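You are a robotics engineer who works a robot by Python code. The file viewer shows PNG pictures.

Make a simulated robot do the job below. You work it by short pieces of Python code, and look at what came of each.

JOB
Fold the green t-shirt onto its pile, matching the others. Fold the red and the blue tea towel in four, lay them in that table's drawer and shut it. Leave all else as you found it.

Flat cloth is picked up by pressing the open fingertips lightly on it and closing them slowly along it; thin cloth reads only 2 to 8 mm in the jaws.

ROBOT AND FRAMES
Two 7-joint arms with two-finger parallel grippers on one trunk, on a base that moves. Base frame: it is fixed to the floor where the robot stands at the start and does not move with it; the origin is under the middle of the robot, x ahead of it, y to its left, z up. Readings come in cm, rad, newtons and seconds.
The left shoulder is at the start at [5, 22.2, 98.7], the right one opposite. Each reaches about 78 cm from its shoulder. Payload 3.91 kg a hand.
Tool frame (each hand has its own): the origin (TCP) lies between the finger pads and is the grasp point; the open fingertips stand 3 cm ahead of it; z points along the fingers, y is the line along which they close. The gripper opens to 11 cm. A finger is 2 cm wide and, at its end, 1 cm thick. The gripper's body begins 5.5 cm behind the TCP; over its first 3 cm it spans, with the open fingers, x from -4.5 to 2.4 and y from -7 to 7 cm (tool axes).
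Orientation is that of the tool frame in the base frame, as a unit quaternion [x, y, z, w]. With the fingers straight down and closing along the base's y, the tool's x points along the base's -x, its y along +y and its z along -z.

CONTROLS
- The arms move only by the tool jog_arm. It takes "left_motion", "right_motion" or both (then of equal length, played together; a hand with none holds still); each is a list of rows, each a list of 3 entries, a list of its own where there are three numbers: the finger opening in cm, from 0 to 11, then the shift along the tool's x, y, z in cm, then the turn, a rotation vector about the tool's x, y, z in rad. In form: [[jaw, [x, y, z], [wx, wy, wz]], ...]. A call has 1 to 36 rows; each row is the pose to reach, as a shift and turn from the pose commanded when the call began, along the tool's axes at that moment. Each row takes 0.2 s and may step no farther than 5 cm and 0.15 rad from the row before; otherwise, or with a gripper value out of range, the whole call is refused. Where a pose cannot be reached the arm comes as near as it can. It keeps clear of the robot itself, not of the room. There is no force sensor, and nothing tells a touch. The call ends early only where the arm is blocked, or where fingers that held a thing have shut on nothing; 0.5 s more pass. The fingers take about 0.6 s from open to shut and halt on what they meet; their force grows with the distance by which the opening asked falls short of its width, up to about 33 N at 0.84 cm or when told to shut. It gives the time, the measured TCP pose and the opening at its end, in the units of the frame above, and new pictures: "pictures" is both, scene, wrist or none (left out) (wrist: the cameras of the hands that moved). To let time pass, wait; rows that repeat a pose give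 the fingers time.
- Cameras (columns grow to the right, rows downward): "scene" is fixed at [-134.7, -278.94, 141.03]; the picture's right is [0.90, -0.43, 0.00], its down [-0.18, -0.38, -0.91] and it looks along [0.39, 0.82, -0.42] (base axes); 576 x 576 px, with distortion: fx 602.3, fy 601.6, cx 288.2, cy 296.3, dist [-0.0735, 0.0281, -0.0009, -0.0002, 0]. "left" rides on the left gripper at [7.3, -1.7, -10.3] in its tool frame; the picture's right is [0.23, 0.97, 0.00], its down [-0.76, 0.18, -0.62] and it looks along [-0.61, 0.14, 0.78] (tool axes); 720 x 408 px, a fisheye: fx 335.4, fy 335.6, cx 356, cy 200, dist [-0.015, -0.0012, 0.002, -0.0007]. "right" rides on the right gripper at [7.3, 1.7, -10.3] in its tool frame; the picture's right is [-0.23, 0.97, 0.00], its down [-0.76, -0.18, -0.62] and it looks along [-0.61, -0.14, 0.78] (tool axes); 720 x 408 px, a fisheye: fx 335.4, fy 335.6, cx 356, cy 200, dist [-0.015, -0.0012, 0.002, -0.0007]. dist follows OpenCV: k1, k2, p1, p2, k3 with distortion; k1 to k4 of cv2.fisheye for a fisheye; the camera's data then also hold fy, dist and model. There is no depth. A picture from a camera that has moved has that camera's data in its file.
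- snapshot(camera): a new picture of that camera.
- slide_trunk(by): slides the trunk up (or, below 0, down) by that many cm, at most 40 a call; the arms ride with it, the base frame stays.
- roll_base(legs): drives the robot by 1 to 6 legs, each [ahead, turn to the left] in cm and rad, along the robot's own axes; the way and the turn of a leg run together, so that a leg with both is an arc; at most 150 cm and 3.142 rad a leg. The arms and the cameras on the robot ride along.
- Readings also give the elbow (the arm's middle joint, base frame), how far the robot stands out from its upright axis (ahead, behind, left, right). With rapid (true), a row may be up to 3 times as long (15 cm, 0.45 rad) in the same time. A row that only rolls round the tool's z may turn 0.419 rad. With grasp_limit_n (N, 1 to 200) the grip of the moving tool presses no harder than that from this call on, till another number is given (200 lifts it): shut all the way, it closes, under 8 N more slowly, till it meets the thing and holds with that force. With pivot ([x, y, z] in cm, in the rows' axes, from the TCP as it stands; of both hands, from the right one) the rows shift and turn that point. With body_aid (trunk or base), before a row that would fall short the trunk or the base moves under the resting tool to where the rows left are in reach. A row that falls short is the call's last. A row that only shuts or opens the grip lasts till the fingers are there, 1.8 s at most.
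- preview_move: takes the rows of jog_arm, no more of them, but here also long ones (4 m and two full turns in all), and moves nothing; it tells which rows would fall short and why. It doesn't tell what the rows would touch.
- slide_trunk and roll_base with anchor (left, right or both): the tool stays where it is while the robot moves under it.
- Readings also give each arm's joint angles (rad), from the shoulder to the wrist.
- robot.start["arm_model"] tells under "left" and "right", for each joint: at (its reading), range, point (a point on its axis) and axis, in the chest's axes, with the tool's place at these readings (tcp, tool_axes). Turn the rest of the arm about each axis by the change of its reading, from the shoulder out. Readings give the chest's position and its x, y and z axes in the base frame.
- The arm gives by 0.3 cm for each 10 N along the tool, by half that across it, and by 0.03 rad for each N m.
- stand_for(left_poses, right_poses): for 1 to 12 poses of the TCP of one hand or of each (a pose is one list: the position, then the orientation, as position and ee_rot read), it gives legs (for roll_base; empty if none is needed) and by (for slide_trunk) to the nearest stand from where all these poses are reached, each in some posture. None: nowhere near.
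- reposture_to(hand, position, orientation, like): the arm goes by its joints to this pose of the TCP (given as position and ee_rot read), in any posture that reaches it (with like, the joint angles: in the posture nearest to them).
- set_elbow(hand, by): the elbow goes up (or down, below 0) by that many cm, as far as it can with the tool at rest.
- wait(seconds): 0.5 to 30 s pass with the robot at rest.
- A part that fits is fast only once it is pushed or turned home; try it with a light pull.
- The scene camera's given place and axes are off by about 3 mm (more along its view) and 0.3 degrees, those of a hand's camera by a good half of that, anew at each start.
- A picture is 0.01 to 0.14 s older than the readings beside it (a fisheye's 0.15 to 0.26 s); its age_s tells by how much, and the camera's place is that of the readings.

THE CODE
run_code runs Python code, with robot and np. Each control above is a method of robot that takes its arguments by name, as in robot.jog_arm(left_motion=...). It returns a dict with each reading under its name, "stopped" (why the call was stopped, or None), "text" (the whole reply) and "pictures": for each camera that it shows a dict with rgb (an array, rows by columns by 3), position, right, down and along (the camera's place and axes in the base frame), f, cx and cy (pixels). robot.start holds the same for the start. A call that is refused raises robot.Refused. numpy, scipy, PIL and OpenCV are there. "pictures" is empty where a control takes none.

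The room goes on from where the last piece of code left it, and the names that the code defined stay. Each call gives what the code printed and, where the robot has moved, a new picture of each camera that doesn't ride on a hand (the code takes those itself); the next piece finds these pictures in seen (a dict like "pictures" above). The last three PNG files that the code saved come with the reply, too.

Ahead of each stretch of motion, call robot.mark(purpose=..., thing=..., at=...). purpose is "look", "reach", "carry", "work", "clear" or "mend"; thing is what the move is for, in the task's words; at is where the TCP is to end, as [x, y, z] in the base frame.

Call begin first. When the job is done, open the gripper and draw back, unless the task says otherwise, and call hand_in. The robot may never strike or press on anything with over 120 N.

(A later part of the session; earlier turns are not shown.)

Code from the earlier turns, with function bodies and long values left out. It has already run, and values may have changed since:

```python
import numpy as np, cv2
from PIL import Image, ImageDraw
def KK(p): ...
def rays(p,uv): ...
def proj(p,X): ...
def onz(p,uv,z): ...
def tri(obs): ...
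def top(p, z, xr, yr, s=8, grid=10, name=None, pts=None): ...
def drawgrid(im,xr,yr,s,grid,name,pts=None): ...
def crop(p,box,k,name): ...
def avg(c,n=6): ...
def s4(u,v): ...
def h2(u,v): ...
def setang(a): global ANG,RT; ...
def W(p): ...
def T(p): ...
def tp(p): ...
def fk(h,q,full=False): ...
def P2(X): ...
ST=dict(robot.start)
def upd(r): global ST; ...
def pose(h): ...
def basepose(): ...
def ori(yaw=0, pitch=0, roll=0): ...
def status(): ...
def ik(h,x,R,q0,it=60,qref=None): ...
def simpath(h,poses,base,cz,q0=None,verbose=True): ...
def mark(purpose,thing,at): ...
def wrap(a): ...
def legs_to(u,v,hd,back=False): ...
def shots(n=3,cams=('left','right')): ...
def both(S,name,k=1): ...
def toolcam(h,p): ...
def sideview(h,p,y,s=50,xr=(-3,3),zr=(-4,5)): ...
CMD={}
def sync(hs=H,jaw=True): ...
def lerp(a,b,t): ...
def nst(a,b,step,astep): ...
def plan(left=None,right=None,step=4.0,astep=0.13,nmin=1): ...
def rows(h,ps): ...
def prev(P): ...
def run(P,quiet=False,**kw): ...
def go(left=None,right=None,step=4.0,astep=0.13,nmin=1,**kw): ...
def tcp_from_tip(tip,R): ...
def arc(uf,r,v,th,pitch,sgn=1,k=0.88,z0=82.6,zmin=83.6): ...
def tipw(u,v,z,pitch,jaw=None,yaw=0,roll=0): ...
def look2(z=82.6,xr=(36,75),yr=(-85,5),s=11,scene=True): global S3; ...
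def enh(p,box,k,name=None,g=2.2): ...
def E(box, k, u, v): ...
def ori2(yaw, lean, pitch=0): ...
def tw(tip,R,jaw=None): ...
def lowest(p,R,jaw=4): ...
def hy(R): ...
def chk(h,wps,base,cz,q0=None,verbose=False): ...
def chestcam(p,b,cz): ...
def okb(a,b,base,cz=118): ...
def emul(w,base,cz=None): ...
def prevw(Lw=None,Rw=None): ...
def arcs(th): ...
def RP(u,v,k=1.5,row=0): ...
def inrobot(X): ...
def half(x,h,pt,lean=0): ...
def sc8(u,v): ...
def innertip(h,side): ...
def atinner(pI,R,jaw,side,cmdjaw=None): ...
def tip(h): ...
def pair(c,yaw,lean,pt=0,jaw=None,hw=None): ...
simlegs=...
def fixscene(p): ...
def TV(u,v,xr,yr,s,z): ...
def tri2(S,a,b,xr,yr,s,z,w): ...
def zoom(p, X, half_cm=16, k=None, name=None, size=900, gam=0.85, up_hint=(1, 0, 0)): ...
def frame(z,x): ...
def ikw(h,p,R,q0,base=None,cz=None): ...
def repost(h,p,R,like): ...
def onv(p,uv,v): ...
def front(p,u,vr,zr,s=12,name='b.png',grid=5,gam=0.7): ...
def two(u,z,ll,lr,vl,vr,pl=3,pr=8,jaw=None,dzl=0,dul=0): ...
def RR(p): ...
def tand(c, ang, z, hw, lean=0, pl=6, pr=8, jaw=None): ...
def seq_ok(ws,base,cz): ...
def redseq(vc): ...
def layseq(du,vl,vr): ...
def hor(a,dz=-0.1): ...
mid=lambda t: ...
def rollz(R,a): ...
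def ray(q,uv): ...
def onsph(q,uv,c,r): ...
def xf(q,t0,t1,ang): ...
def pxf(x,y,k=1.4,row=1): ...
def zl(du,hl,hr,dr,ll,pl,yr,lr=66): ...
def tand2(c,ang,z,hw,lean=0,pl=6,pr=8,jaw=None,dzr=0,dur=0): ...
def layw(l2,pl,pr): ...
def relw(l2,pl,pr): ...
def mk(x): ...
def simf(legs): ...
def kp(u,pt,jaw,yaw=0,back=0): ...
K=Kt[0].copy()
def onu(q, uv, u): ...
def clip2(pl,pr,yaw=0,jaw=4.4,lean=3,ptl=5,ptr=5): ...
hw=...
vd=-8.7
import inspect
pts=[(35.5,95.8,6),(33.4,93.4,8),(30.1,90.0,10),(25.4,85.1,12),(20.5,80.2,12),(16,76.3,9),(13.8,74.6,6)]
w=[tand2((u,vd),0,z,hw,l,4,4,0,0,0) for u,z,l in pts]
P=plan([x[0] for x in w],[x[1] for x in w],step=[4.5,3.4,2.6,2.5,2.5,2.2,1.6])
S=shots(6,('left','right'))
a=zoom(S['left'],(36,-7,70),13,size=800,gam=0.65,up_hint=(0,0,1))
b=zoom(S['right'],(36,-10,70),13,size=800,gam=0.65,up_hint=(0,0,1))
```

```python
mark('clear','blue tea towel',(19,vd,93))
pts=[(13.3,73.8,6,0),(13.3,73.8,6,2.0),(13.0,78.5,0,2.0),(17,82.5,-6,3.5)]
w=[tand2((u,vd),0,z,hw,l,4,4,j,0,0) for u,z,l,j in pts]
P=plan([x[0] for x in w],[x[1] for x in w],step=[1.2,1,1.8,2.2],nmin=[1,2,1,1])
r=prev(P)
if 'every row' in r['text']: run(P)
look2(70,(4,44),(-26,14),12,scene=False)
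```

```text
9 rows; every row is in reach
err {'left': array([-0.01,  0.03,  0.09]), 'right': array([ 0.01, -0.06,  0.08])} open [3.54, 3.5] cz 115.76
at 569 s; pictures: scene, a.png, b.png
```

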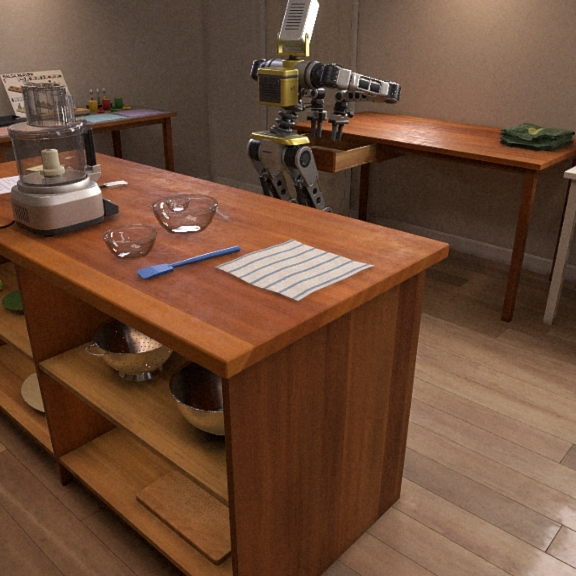

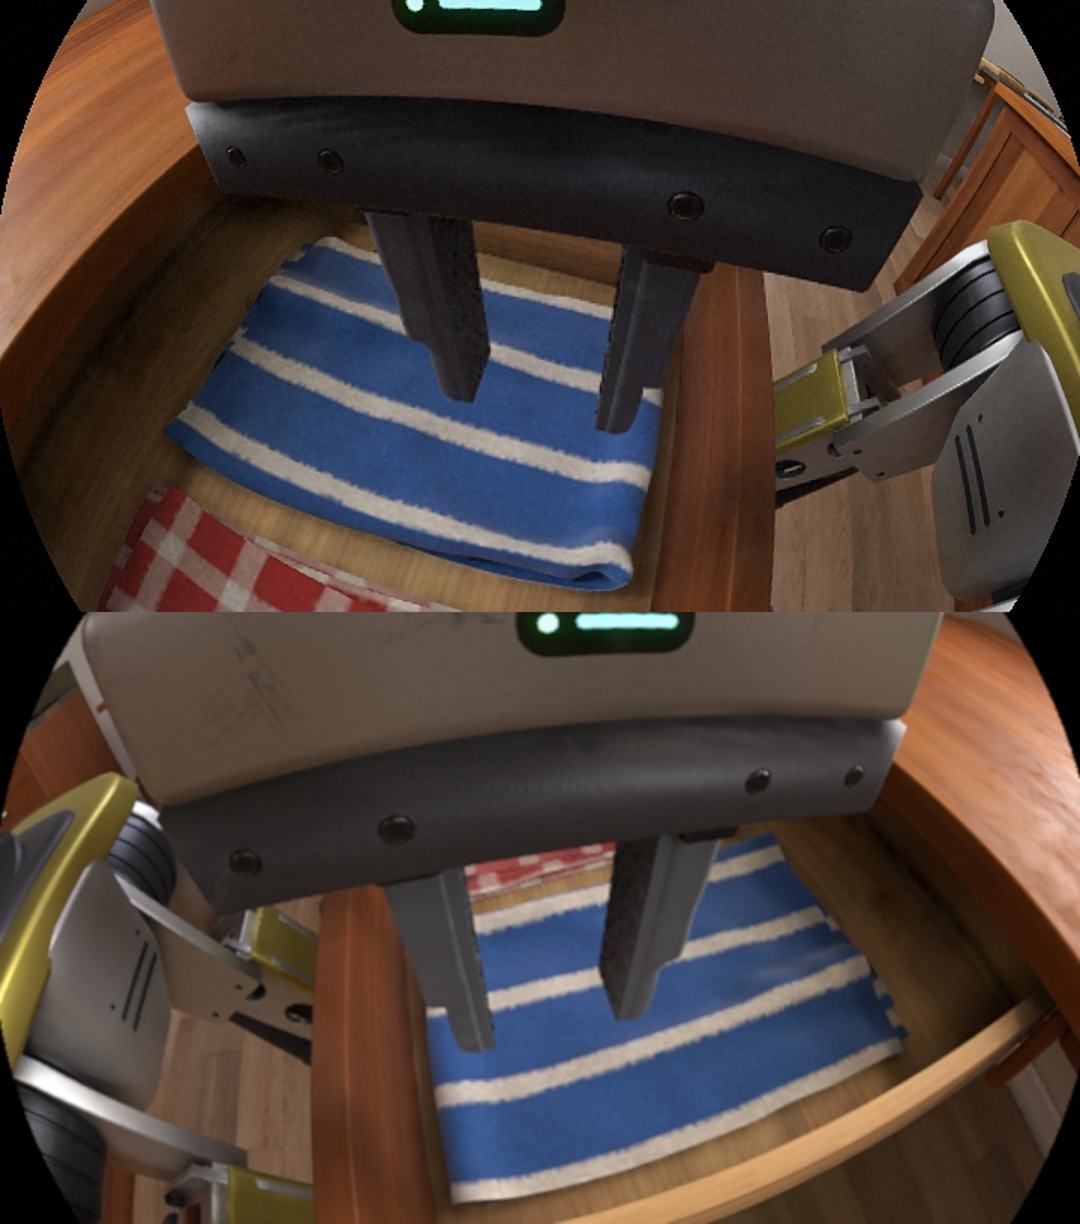

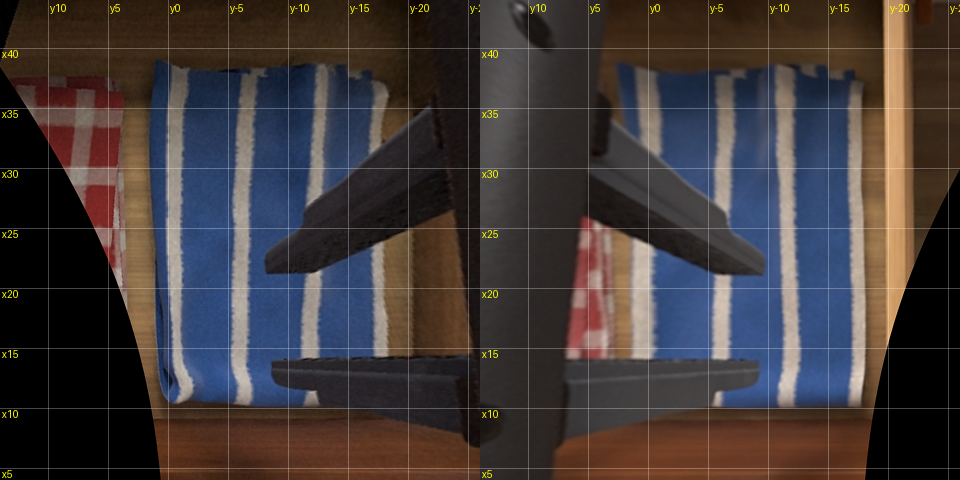

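```python
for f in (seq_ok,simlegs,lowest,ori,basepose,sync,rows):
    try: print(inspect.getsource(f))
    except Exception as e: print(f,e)
status()
print(ST['stands out'],ST['trunk travel left (down, up)'],ST['chest position'])
am=robot.start['arm_model']
for j in am['right']['joints'] if 'joints' in am['right'] else am['right'].items(): print(j)
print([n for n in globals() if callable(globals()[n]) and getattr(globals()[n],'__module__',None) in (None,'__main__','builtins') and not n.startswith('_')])
```

```text
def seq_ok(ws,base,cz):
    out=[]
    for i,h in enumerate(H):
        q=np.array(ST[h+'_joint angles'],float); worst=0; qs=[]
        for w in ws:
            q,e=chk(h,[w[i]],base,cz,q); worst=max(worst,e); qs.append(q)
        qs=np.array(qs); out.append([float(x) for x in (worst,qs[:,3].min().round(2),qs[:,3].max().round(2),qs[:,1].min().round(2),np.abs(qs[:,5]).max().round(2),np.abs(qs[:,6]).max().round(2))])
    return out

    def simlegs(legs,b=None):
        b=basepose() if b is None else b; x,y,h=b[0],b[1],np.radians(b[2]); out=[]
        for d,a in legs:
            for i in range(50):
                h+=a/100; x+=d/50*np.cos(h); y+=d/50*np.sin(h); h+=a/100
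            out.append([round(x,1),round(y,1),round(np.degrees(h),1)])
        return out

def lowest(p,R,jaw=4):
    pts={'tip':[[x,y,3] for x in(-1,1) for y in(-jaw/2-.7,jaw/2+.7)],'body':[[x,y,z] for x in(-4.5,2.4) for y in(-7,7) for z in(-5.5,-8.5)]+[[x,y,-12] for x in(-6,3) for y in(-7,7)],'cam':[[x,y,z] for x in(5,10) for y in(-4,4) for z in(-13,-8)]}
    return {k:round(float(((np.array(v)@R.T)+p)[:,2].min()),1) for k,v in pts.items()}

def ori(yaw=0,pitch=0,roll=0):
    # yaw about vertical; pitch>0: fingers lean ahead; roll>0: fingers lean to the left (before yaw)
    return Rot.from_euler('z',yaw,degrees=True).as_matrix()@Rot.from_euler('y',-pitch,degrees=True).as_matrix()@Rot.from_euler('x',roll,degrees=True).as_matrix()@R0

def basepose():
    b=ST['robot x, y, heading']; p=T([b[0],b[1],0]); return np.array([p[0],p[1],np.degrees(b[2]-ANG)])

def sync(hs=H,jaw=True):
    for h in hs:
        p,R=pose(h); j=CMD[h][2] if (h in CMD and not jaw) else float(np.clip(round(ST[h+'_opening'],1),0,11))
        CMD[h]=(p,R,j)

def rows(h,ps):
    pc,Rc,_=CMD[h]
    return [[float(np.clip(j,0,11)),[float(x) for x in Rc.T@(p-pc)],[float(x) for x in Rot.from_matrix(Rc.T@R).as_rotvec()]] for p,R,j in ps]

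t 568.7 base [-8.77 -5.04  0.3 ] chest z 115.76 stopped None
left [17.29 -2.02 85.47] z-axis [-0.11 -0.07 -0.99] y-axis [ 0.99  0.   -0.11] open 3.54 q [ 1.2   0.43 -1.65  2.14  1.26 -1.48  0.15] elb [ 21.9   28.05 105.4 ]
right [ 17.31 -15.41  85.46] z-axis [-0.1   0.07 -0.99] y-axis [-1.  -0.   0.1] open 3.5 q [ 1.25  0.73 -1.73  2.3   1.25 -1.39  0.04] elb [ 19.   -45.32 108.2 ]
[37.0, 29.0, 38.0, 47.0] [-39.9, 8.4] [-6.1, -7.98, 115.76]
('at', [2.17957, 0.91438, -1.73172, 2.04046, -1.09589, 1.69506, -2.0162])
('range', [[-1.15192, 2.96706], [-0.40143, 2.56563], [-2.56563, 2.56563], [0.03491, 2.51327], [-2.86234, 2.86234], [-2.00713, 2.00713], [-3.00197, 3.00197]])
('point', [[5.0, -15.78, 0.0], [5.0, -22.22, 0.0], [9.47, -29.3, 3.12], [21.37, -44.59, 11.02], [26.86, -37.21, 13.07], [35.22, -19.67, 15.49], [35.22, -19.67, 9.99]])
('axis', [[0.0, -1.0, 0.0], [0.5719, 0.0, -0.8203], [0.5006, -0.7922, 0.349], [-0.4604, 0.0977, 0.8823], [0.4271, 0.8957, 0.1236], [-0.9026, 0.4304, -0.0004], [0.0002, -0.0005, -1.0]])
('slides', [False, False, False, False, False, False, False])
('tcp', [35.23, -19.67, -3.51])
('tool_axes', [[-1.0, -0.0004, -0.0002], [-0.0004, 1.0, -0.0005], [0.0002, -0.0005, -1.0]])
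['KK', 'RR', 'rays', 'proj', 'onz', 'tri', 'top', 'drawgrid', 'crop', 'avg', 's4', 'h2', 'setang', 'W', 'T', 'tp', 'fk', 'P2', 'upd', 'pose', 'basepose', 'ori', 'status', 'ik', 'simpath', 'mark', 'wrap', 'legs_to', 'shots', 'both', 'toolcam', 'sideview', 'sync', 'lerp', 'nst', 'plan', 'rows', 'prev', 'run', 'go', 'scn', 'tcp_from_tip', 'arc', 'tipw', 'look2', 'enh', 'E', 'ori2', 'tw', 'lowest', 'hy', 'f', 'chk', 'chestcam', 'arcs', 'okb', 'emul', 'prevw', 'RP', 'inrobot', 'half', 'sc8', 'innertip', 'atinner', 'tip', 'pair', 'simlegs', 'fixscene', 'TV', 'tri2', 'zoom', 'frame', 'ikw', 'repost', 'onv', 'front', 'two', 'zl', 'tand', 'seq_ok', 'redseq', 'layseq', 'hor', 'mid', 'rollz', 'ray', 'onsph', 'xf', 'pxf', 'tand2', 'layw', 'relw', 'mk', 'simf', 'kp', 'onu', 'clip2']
at 569 s; pictures: none, as the robot has not moved
```

```python
print(K)
b0=basepose()
for d in (12,14,16,18):
  for h,yw in (('left',0),('left',-10),('right',0),('right',15)):
    base=np.array([b0[0]-d,b0[1],b0[2]])
    q=np.array(ST[h+'_joint angles'],float)
    p0,R0_=pose(h)
    ws=[kp(4.4,25,6,0,12),kp(4.4,25,6,0,6),kp(4.4,25,6)]+[kp(u,pt,0,yw*f) for u,pt,f in ((12,32,.2),(20,40,.45),(28,48,.7),(35,55,1),(41.5,55,1))]
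    out=[]
    for w in ws:
        q,e,a=ikw(h,w[0],w[1],q,base,115.76); out.append((e+30*a,q.copy()))
    qs=np.array([o[1] for o in out])
    print(d,h,yw,'err',round(max(o[0] for o in out),1),'q0',qs[2].round(2),'qend',qs[-1].round(2))
```

```text
[40.09  2.08 73.44]
12 left 0 err 3.6 q0 [ 1.07  0.36 -2.18  2.19  0.33 -1.54  2.16] qend [ 1.04  0.2  -1.8   1.03  0.04 -0.82  1.76]
12 left -10 err 3.6 q0 [ 1.07  0.36 -2.18  2.19  0.33 -1.54  2.16] qend [ 1.06  0.27 -1.83  1.07 -0.   -0.64  1.72]
12 right 0 err 0.0 q0 [ 0.97 -0.07 -2.01  1.81  0.51 -1.62  2.11] qend [ 0.96 -0.36 -1.77  0.34  0.11 -0.7   1.67]
12 right 15 err 0.0 q0 [ 0.97 -0.07 -2.01  1.81  0.51 -1.62  2.11] qend [ 1.02 -0.14 -1.82  0.65  0.1  -0.57  1.6 ]
14 left 0 err 2.0 q0 [ 1.08  0.39 -2.13  2.16  0.35 -1.5   2.09] qend [ 1.04  0.15 -1.78  0.9   0.07 -0.74  1.72]
14 left -10 err 2.0 q0 [ 1.08  0.39 -2.13  2.16  0.35 -1.5   2.09] qend [ 1.06  0.22 -1.81  0.95  0.03 -0.57  1.68]
14 right 0 err 10.6 q0 [ 0.95 -0.03 -1.95  1.78  0.48 -1.6   2.02] qend [ 0.95 -0.38 -1.51  0.05 -0.08 -0.54  1.59]
14 right 15 err 0.0 q0 [ 0.95 -0.03 -1.95  1.78  0.48 -1.6   2.02] qend [ 1.   -0.25 -1.78  0.39  0.14 -0.43  1.51]
16 left 0 err 0.1 q0 [ 1.08  0.42 -2.08  2.12  0.37 -1.46  2.02] qend [ 1.04  0.08 -1.76  0.74  0.1  -0.65  1.67]
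16 left -10 err 0.1 q0 [ 1.08  0.42 -2.08  2.12  0.37 -1.46  2.02] qend [ 1.06  0.16 -1.79  0.8   0.08 -0.48  1.62]
16 right 0 err 7.8 q0 [ 0.92 -0.   -1.88  1.75  0.46 -1.59  1.93] qend [ 0.99 -0.3  -1.73  0.26  0.14 -0.62  1.61]
16 right 15 err 2.5 q0 [ 0.92 -0.   -1.88  1.75  0.46 -1.59  1.93] qend [ 0.99 -0.38 -2.22  0.06  0.64 -0.23  1.45]
18 left 0 err 0.0 q0 [ 0.82  0.52 -1.76  2.08  0.28 -1.5   1.72] qend [ 0.99 -0.02 -1.57  0.52  0.06 -0.53  1.52]
18 left -10 err 0.0 q0 [ 0.82  0.52 -1.76  2.08  0.28 -1.5   1.72] qend [ 1.01  0.07 -1.62  0.6   0.12 -0.38  1.41]
18 right 0 err 9.0 q0 [ 0.91  0.02 -1.83  1.71  0.45 -1.56  1.86] qend [ 0.99 -0.38 -1.84  0.05  0.29 -0.5   1.57]
18 right 15 err 3.1 q0 [ 0.91  0.02 -1.83  1.71  0.45 -1.56  1.86] qend [ 1.09 -0.33 -2.43  0.24  0.67 -0.27  1.67]
at 569 s; pictures: none, as the robot has not moved
```

```python
mark('reach',"drawer's knob",kp(4.4,25,6)[0])
wl=(np.array([17.3,2.0,86.0]),ori(0,25),6.0)
wr=(np.array([18.5,-25.0,92.0]),ori2(90,0,4),6.0)
P=plan([wl],[wr],step=3,astep=0.14)
print([lowest(*p)['tip'] for p in P['left']])
r=prev(P)
```

```text
[82.2, 82.3, 82.4, 82.4, 82.5, 82.5, 82.5, 82.5, 82.6, 82.6, 82.7, 82.9]
12 rows; every row is in reach
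at 569 s; pictures: scene
```

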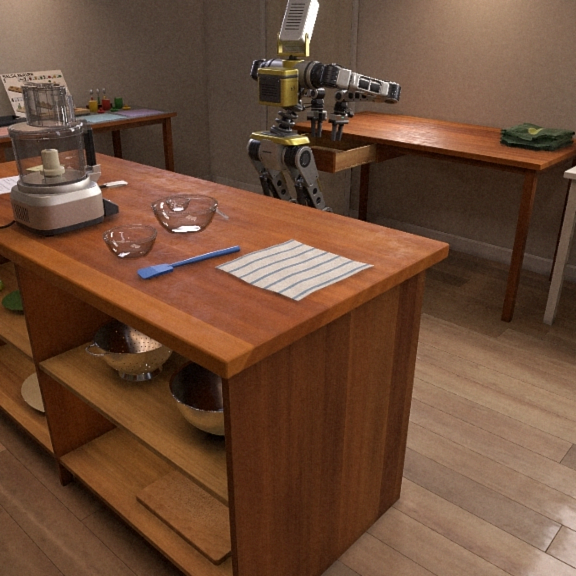

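```python
run(P); status()
S=shots(3,('left','right')); both(S,'a.png',1.5)
a=np.array(top(S['left'],70,(4,46),(-26,28),12,grid=5,name='b.png'))
b=np.array(top(S['right'],70,(4,46),(-26,28),12,grid=5,name='b.png'))
Image.fromarray(np.hstack([a,b])).save('b.png')
```

```text
err {'left': array([0.  , 0.11, 0.1 ]), 'right': array([ 0.07, -0.03,  0.08])} open [6.05, 6.0] cz 115.71
t 571.6 base [-8.77 -5.04  0.3 ] chest z 115.71 stopped None
left [17.3   2.11 86.1 ] z-axis [ 0.42  0.   -0.91] y-axis [-0.  1. -0.] open 6.05 q [ 0.87  0.48 -1.62  2.45  0.44 -1.91  1.77] elb [16.65 29.47 98.  ]
right [ 18.57 -25.03  92.08] z-axis [-0.    0.06 -1.  ] y-axis [-1. -0.  0.] open 6.0 q [ 1.41  1.17 -1.62  2.49  1.39 -1.44 -0.24] elb [ 10.   -53.72 113.4 ]
at 572 s; pictures: scene, a.png, b.png
```

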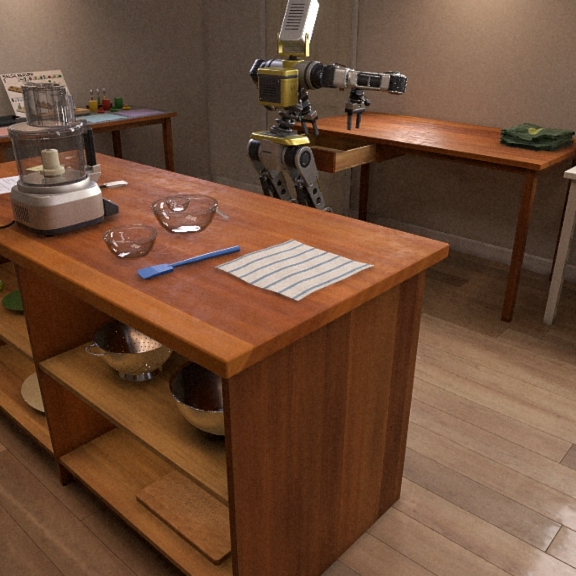

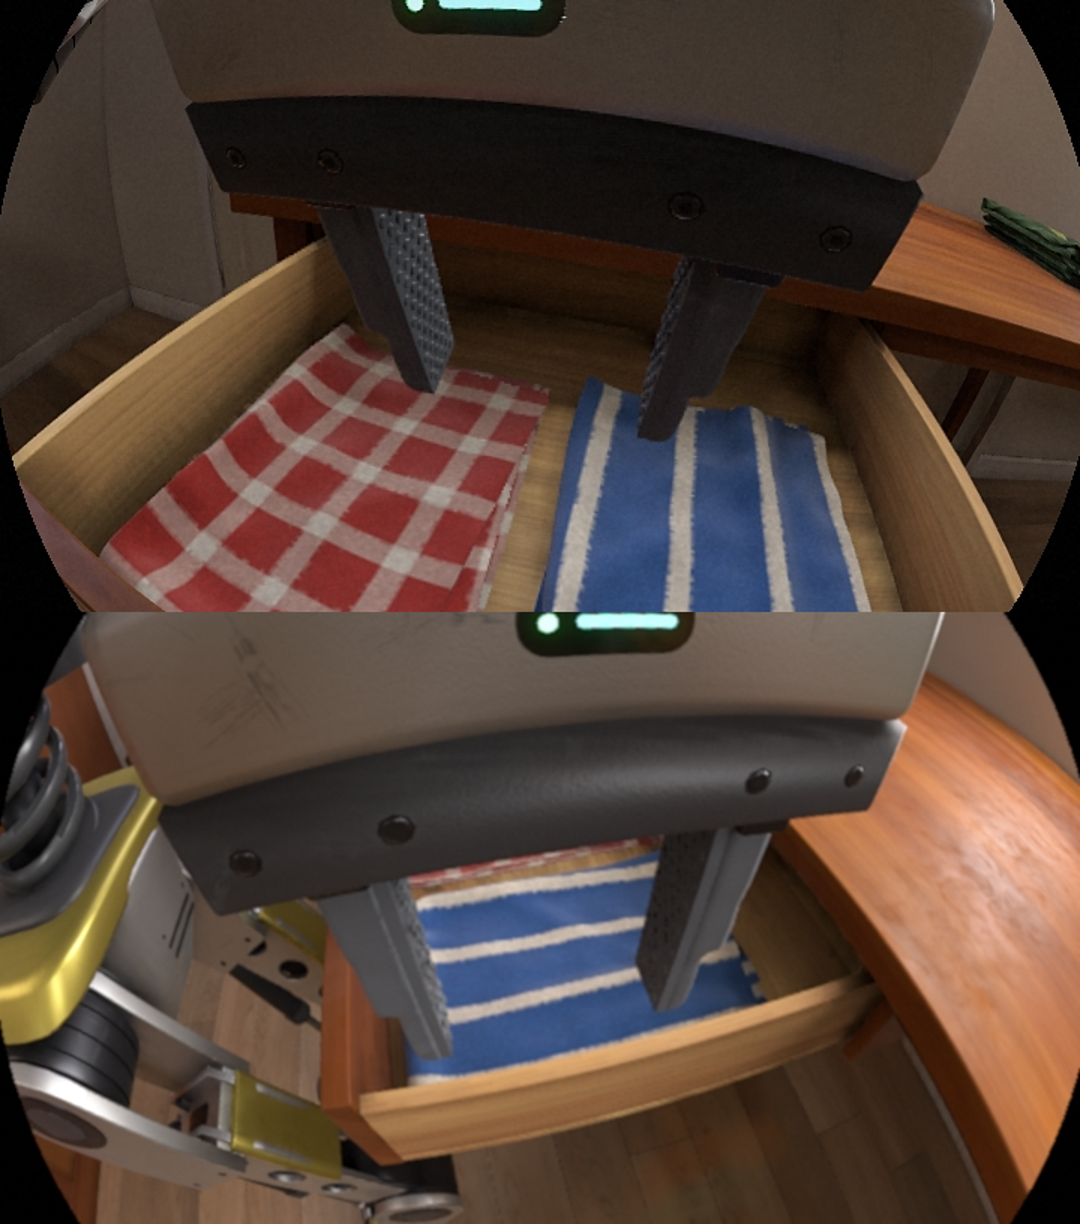

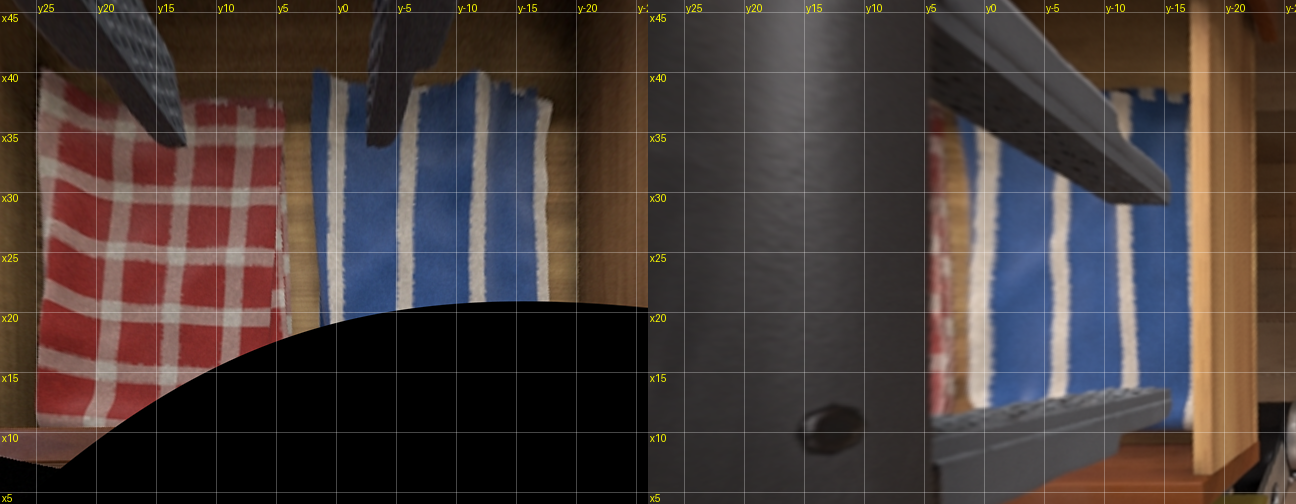

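```python
r=upd(robot.roll_base(legs=[[-16,0]])); sync(jaw=False); status(); print(r['text'][:300])
S=shots(3,('left','right')); both(S,'a.png',1.5)
```

```text
t 573.2 base [-24.96  -5.16   0.53] chest z 115.71 stopped None
left [ 0.86  1.89 86.05] z-axis [ 0.42 -0.   -0.91] y-axis [ 0.  1. -0.] open 6.05 q [ 0.87  0.48 -1.62  2.45  0.43 -1.91  1.76] elb [ 0.34 29.3  98.  ]
right [  2.11 -25.16  92.08] z-axis [ 0.    0.07 -1.  ] y-axis [-1. -0. -0.] open 6.0 q [ 1.41  1.18 -1.62  2.49  1.39 -1.43 -0.24] elb [ -6.43 -53.94 113.4 ]
t: 573.2
left_position: [0.07, 2.08, 86.05]
left_ee_rot: [-0.19, 0.958, 0.042, 0.212]
left_opening: 6.05
left_joint angles: [0.867, 0.482, -1.62, 2.45, 0.435, -1.911, 1.765]
left_elbow: [-10.9, 27.2, 98.0]
right_position: [11.58, -22.44, 92.08]
right_ee_rot: [0.831, -0.555, -0.029, -0.02]
right_open
at 573 s; pictures: scene, a.png
```

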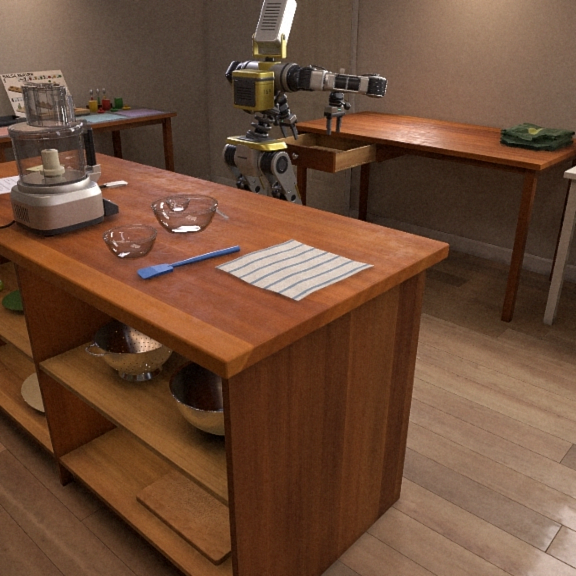

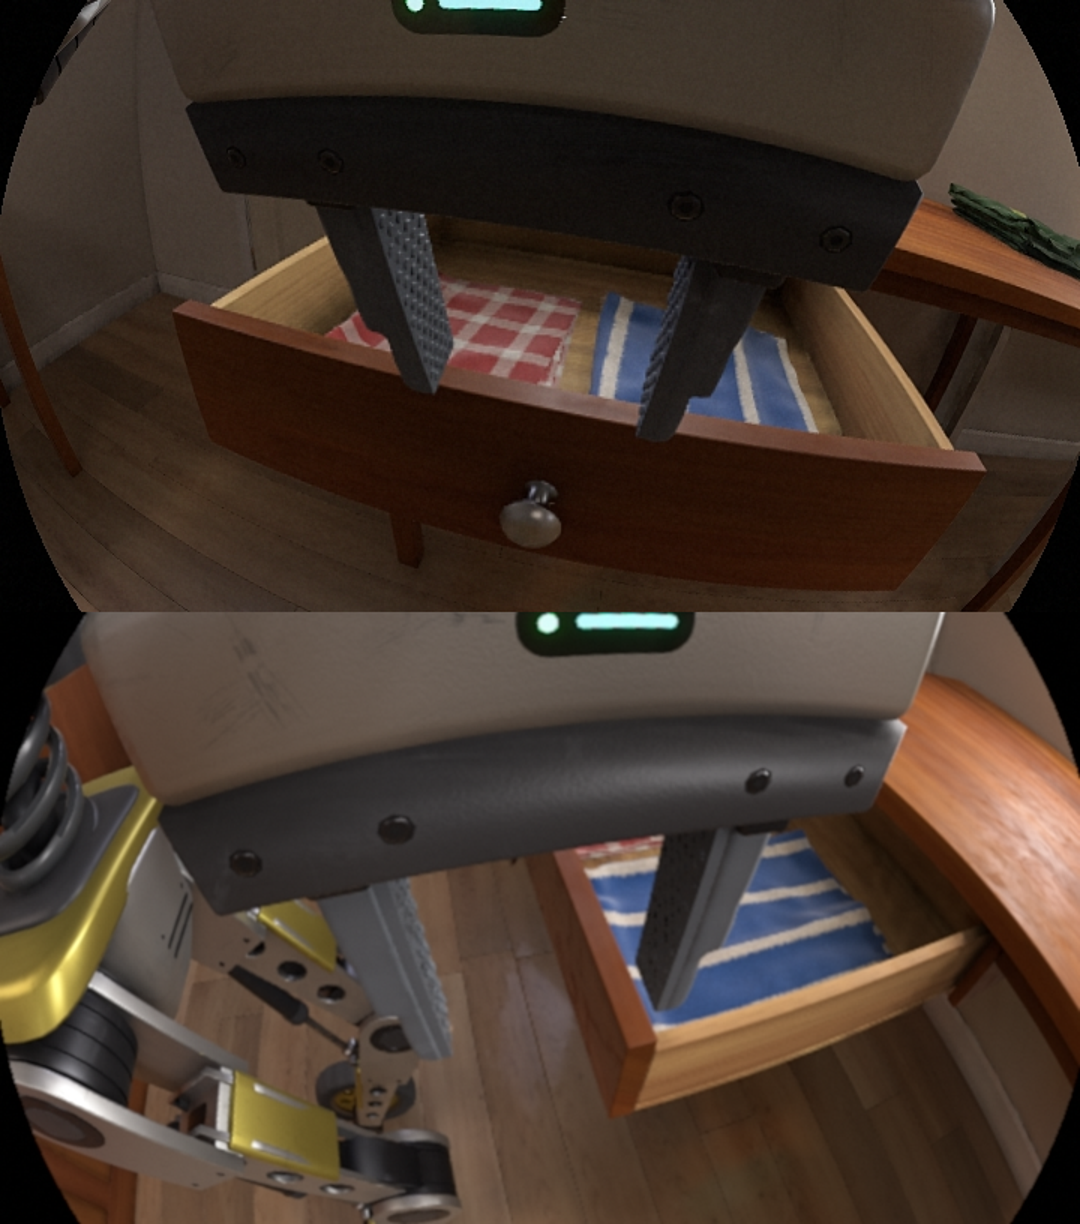

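```python
q=zoom(S['left'],(4.4,2.08,73.44),5,size=700,gam=0.6,up_hint=(0,0,1),name='b.png')
for nm,px in (('head',(531,525)),('foot',(542,491))):
    p=pxf(px[0],px[1],1.5,0); print(nm,p,onz(S['left'],p,73.44))
for px in ((176,311),(984,470)):
    p=pxf(px[0],px[1],1.5,0); print(px,onz(S['left'],p,78.8))
wa=[kp(4.4,25,6,0,4),kp(4.4,25,6)]
wp=[kp(u,pt,0) for u,pt in ((4.4,25),(12,30),(20,38),(28,47),(35,55),(41.6,55))]
P=plan(wa+wp,None,step=2.5)
r=prev(P)
```

```text
head (365.15, 57.14999999999998) [[ 5.03  2.21 73.44]]
foot (357.81666666666666, 79.81666666666666) [[ 7.37  2.18 73.44]]
(176, 311) [[ 7.43 26.16 78.8 ]]
(984, 470) [[  7.35 -21.74  78.8 ]]
24 rows; every row is in reach
at 573 s; pictures: scene, b.png
```

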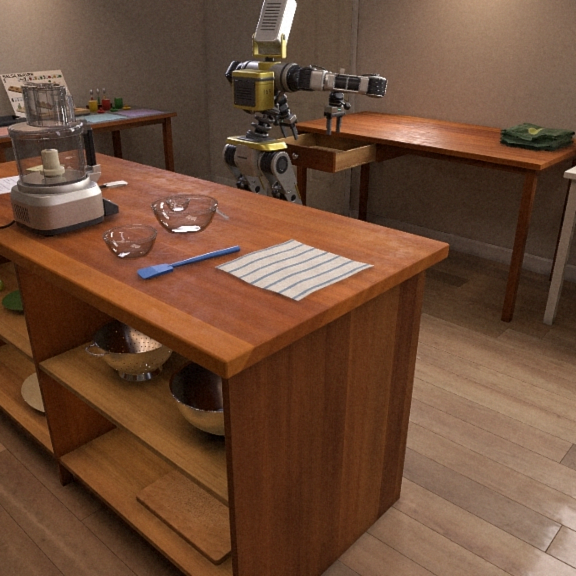

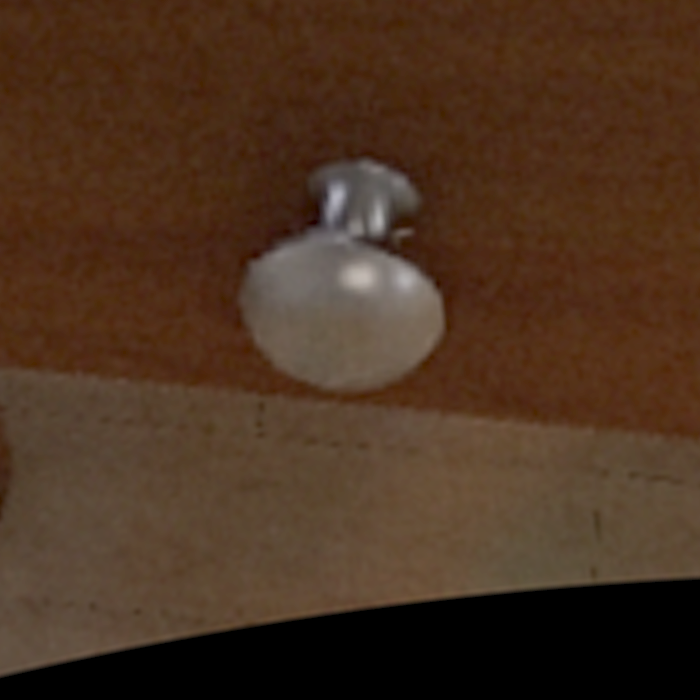

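```python
print(onz(q,(343,312),73.44))
K_old=np.array(K).copy(); K=np.array([40.09,2.18,73.44])
wa=[kp(4.4,25,6,0,4),kp(4.9,25,5)]
P=plan(wa,None,step=[2.8,1.6])
run(P)
S1=shots(3,('left',)); both(S1,'a.png',1.5)
q1=zoom(S1['left'],(4.9,2.18,73.44),5,size=700,gam=0.6,up_hint=(0,0,1),name='b.png')
```

```text
[[ 5.07  2.26 73.44]]
err {'left': array([ 0.1 , -0.03,  0.06])} open [4.99] cz 115.77
at 575 s; pictures: scene, a.png, b.png
```

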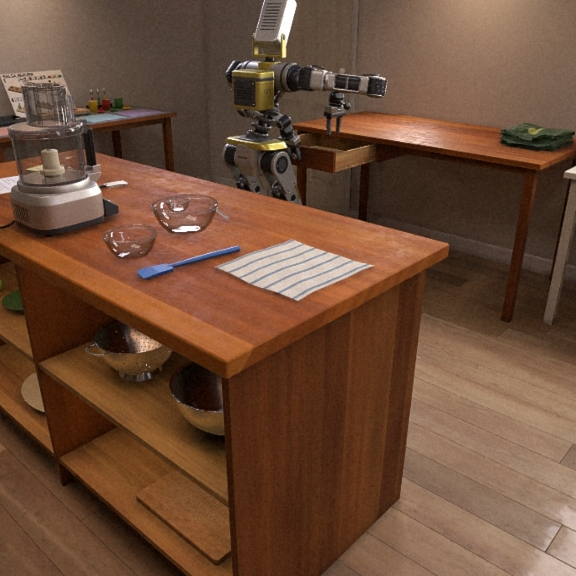

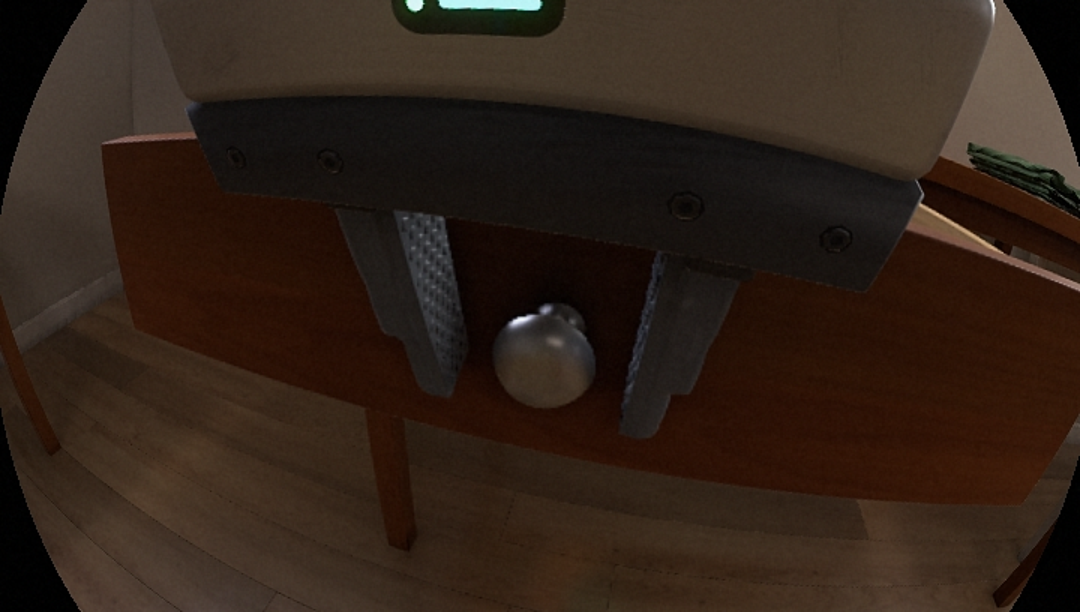

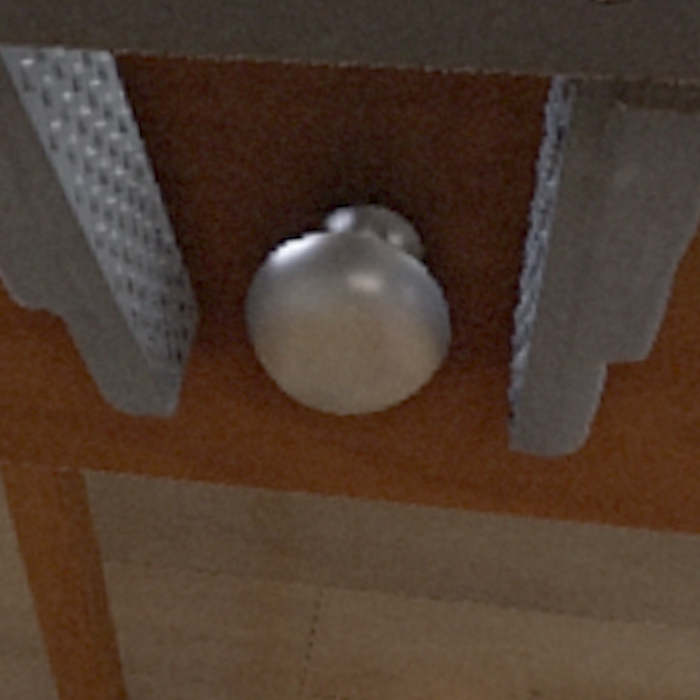

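```python
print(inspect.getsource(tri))
try: print(tri([q,q1],[(343,312),(348,323)]))
except Exception as e:
    print(e); print(tri(q,(343,312),q1,(348,323)))
```

```text
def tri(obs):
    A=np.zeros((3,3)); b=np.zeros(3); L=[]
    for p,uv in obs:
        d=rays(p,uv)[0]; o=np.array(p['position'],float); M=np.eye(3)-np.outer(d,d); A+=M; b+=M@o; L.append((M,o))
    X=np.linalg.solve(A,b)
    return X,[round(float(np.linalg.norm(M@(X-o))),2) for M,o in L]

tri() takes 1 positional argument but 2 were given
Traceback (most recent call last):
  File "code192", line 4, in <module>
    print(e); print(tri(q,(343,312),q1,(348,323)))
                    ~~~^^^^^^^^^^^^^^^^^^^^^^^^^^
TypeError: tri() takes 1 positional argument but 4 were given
at 575 s; pictures: none, as the robot has not moved
```

```python
X,e=tri([(q,(343,312)),(q1,(348,323))]); print(X,e)
p,R=pose('left'); print(R.T@(X-p))
```

```text
[ 4.53  2.17 74.12] [0.02, 0.02]
[0.16 0.01 0.84]
at 575 s; pictures: none, as the robot has not moved
```

```python
pc,Rc,_=CMD['left']; off=np.array([0.1,0,1.2]); Xp=pc+Rc@off; print(Xp)
def kq(u,pt,jaw,back=0):
    R=ori(0,pt); return (np.array([u,Xp[1],Xp[2]])-R@off-R[:,2]*back,R,jaw)
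mark('work','drawer',kq(41.1,55,0)[0])
ok=run(plan([(None,None,0)],None))
print(ST['left_opening'])
if 2.3<ST['left_opening']<3.3:
    wp=[kq(u,pt,0) for u,pt in ((6.5,26),(12,31),(20,39),(28,48),(35,55),(39.3,55))]
    P=plan(wp,None,step=[1.0,2.0,2.1,2.1,1.9,1.2])
    r=prev(P)
    if 'every row' in r['text']: run(P)
status()
S1=shots(3,('left','right')); both(S1,'a.png',1.5)
```

```text
[ 4.64  2.18 73.76]
err {'left': array([ 0.11, -0.11,  0.05])} open [2.92] cz 115.77
2.92
21 rows; every row is in reach
err {'left': array([-0.54, -0.06, -0.  ])} open [2.92] cz 115.72
t 581.0 base [-25.01  -5.16   0.53] chest z 115.72 stopped None
left [37.83  2.12 74.53] z-axis [ 0.81 -0.   -0.59] y-axis [ 0.  1. -0.] open 2.92 q [ 0.98  0.16 -1.63  0.9   0.04 -0.73  1.59] elb [ 4.27 19.99 99.2 ]
right [  1.99 -25.17  92.11] z-axis [ 0.    0.07 -1.  ] y-axis [-1. -0. -0.] open 6.0 q [ 1.41  1.18 -1.62  2.49  1.39 -1.43 -0.24] elb [ -6.56 -54.   113.4 ]
at 581 s; pictures: scene, a.png
```

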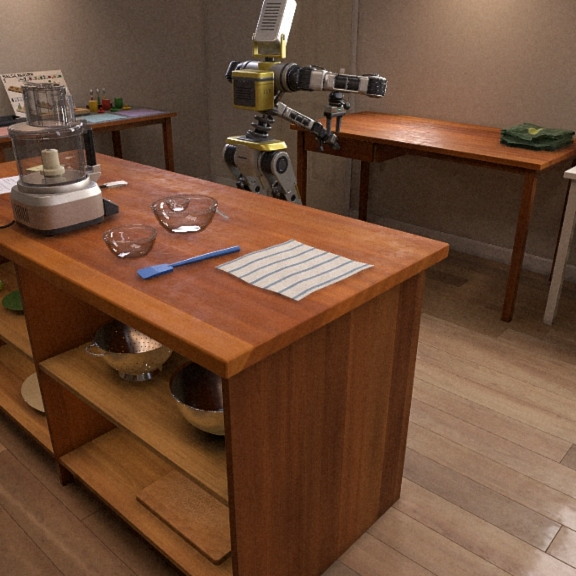

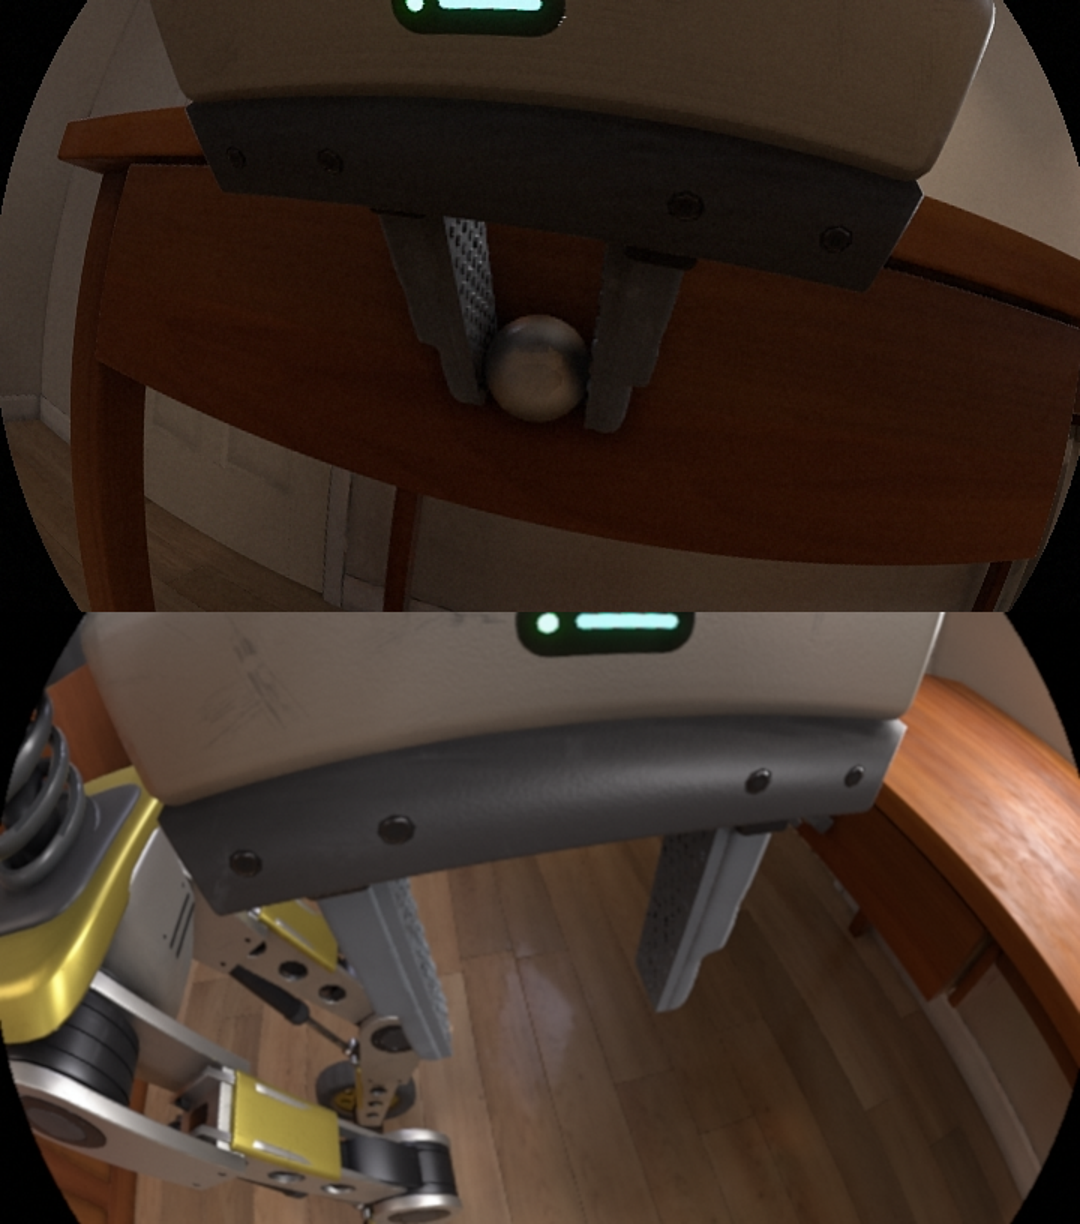

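```python
P=plan([kq(41.3,55,0)],None,step=0.55)
run(P); status()
S1=shots(4,('left','right'))
p,R=pose('left'); print('pivot',p+R@off)
q2=zoom(S1['right'],(42.5,-21,72),9,size=700,gam=0.55,up_hint=(0,0,1))
q3=zoom(S1['left'],p+R@off,5,size=700,gam=0.55,up_hint=(0,0,1))
Image.fromarray(np.hstack([q2['rgb'],q3['rgb']])).save('b.png')
```

```text
!! None {'left': array([-1.22, -0.06, -0.01])}
t: 582.2
left_position: [35.36, 16.94, 74.52]
left_ee_rot: [-0.175, 0.873, 0.088, 0.446]
left_opening: 2.92
left_joint angles: [0.99, 0.101, -1.618, 0.78, 0.068, -0.67, 1.562]
left_elbow: [-2.9, 18.7, 99.3]
right_position: [11.35, -22.5, 92.15]
right_ee_rot: [0.831, -0.555, -0.028, -0.022]
right_opening: 6.0
right_joint angles: [1.405, 1.176, -1.618, 2.494, 1.386, -1.433, -0.236]
right_elbow: [14.6, -52.3, 113.4]
left joints allow a turn about the tool's z of: [5.061, -2.443]
trunk travel left (down, up): [-39.9, 8.3]
robot x, y, heading: [-21.24, -14.45, 0.402]
stands out: [67.0, 29.0, 30.0, 
t 582.2 base [-25.15  -5.22   0.53] chest z 115.72 stopped None
left [39.15  2.12 74.52] z-axis [ 0.81 -0.   -0.59] y-axis [-0.  1. -0.] open 2.92 q [ 0.99  0.1  -1.62  0.78  0.07 -0.67  1.56] elb [ 4.48 18.39 99.3 ]
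right [  1.88 -25.13  92.15] z-axis [ 0.01  0.07 -1.  ] y-axis [-1.   -0.   -0.01] open 6.0 q [ 1.41  1.18 -1.62  2.49  1.39 -1.43 -0.24] elb [ -6.53 -53.91 113.4 ]
pivot [40.06  2.12 73.74]
at 582 s; pictures: scene, b.png
```

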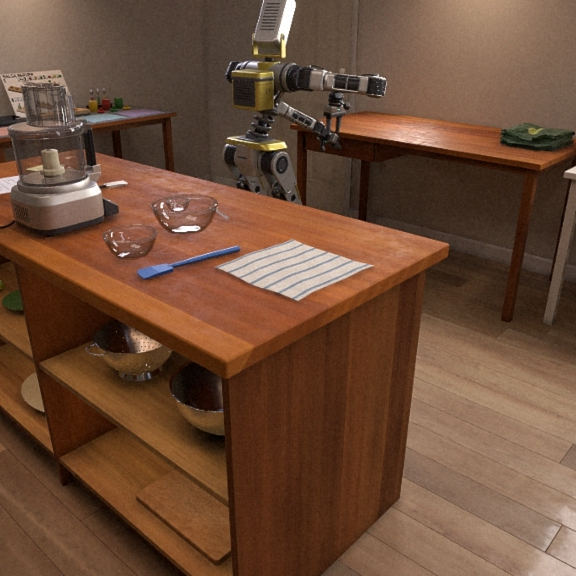

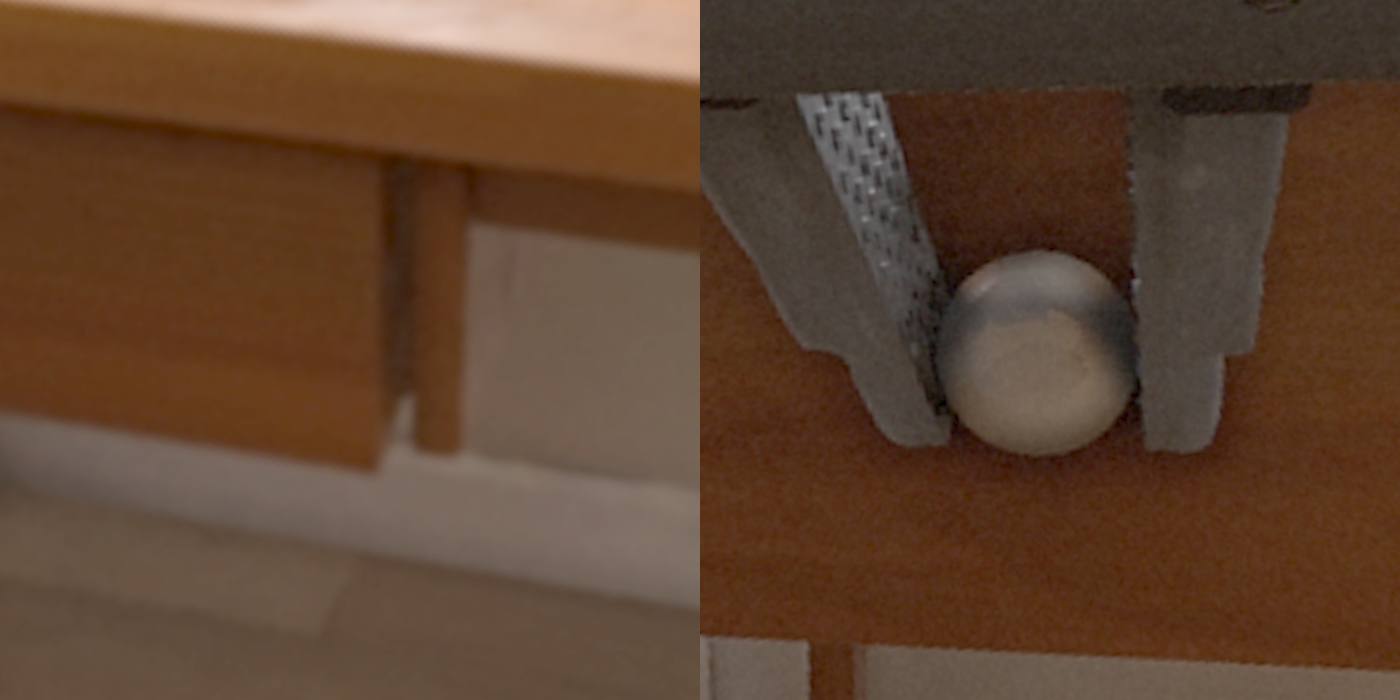

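```python
rest=(np.array([12.0,12.0,90.0]),ori(0,40),6.0)
mark('clear','drawer',rest[0])
P=plan([kq(40.15,55,0),kq(40.1,55,5.5),kq(38,55,6,4),rest],None,step=[1.5,1,2.2,3.8],nmin=[1,2,1,1])
r=prev(P)
if 'every row' in r['text']: run(P)
status()
S=shots(5,('left','right')); both(S,'a.png',1.5)
q4=zoom(S['left'],(42.5,2,73),30,size=1000,gam=0.6,up_hint=(0,0,1),name='b.png')
```

```text
14 rows; every row is in reach
err {'left': array([0.06, 0.05, 0.07])} open [5.82] cz 115.71
t 585.8 base [-25.13  -5.22   0.53] chest z 115.71 stopped None
left [12.06 12.05 90.07] z-axis [ 0.65 -0.   -0.76] y-axis [0. 1. 0.] open 5.82 q [ 1.09  0.96 -1.6   2.45  0.37 -1.48  1.55] elb [ -4.09  40.55 107.1 ]
right [  2.07 -25.16  92.08] z-axis [ 0.    0.07 -1.  ] y-axis [-1. -0. -0.] open 6.0 q [ 1.41  1.18 -1.62  2.49  1.39 -1.43 -0.24] elb [ -6.56 -54.   113.4 ]
at 586 s; pictures: scene, a.png, b.png
```

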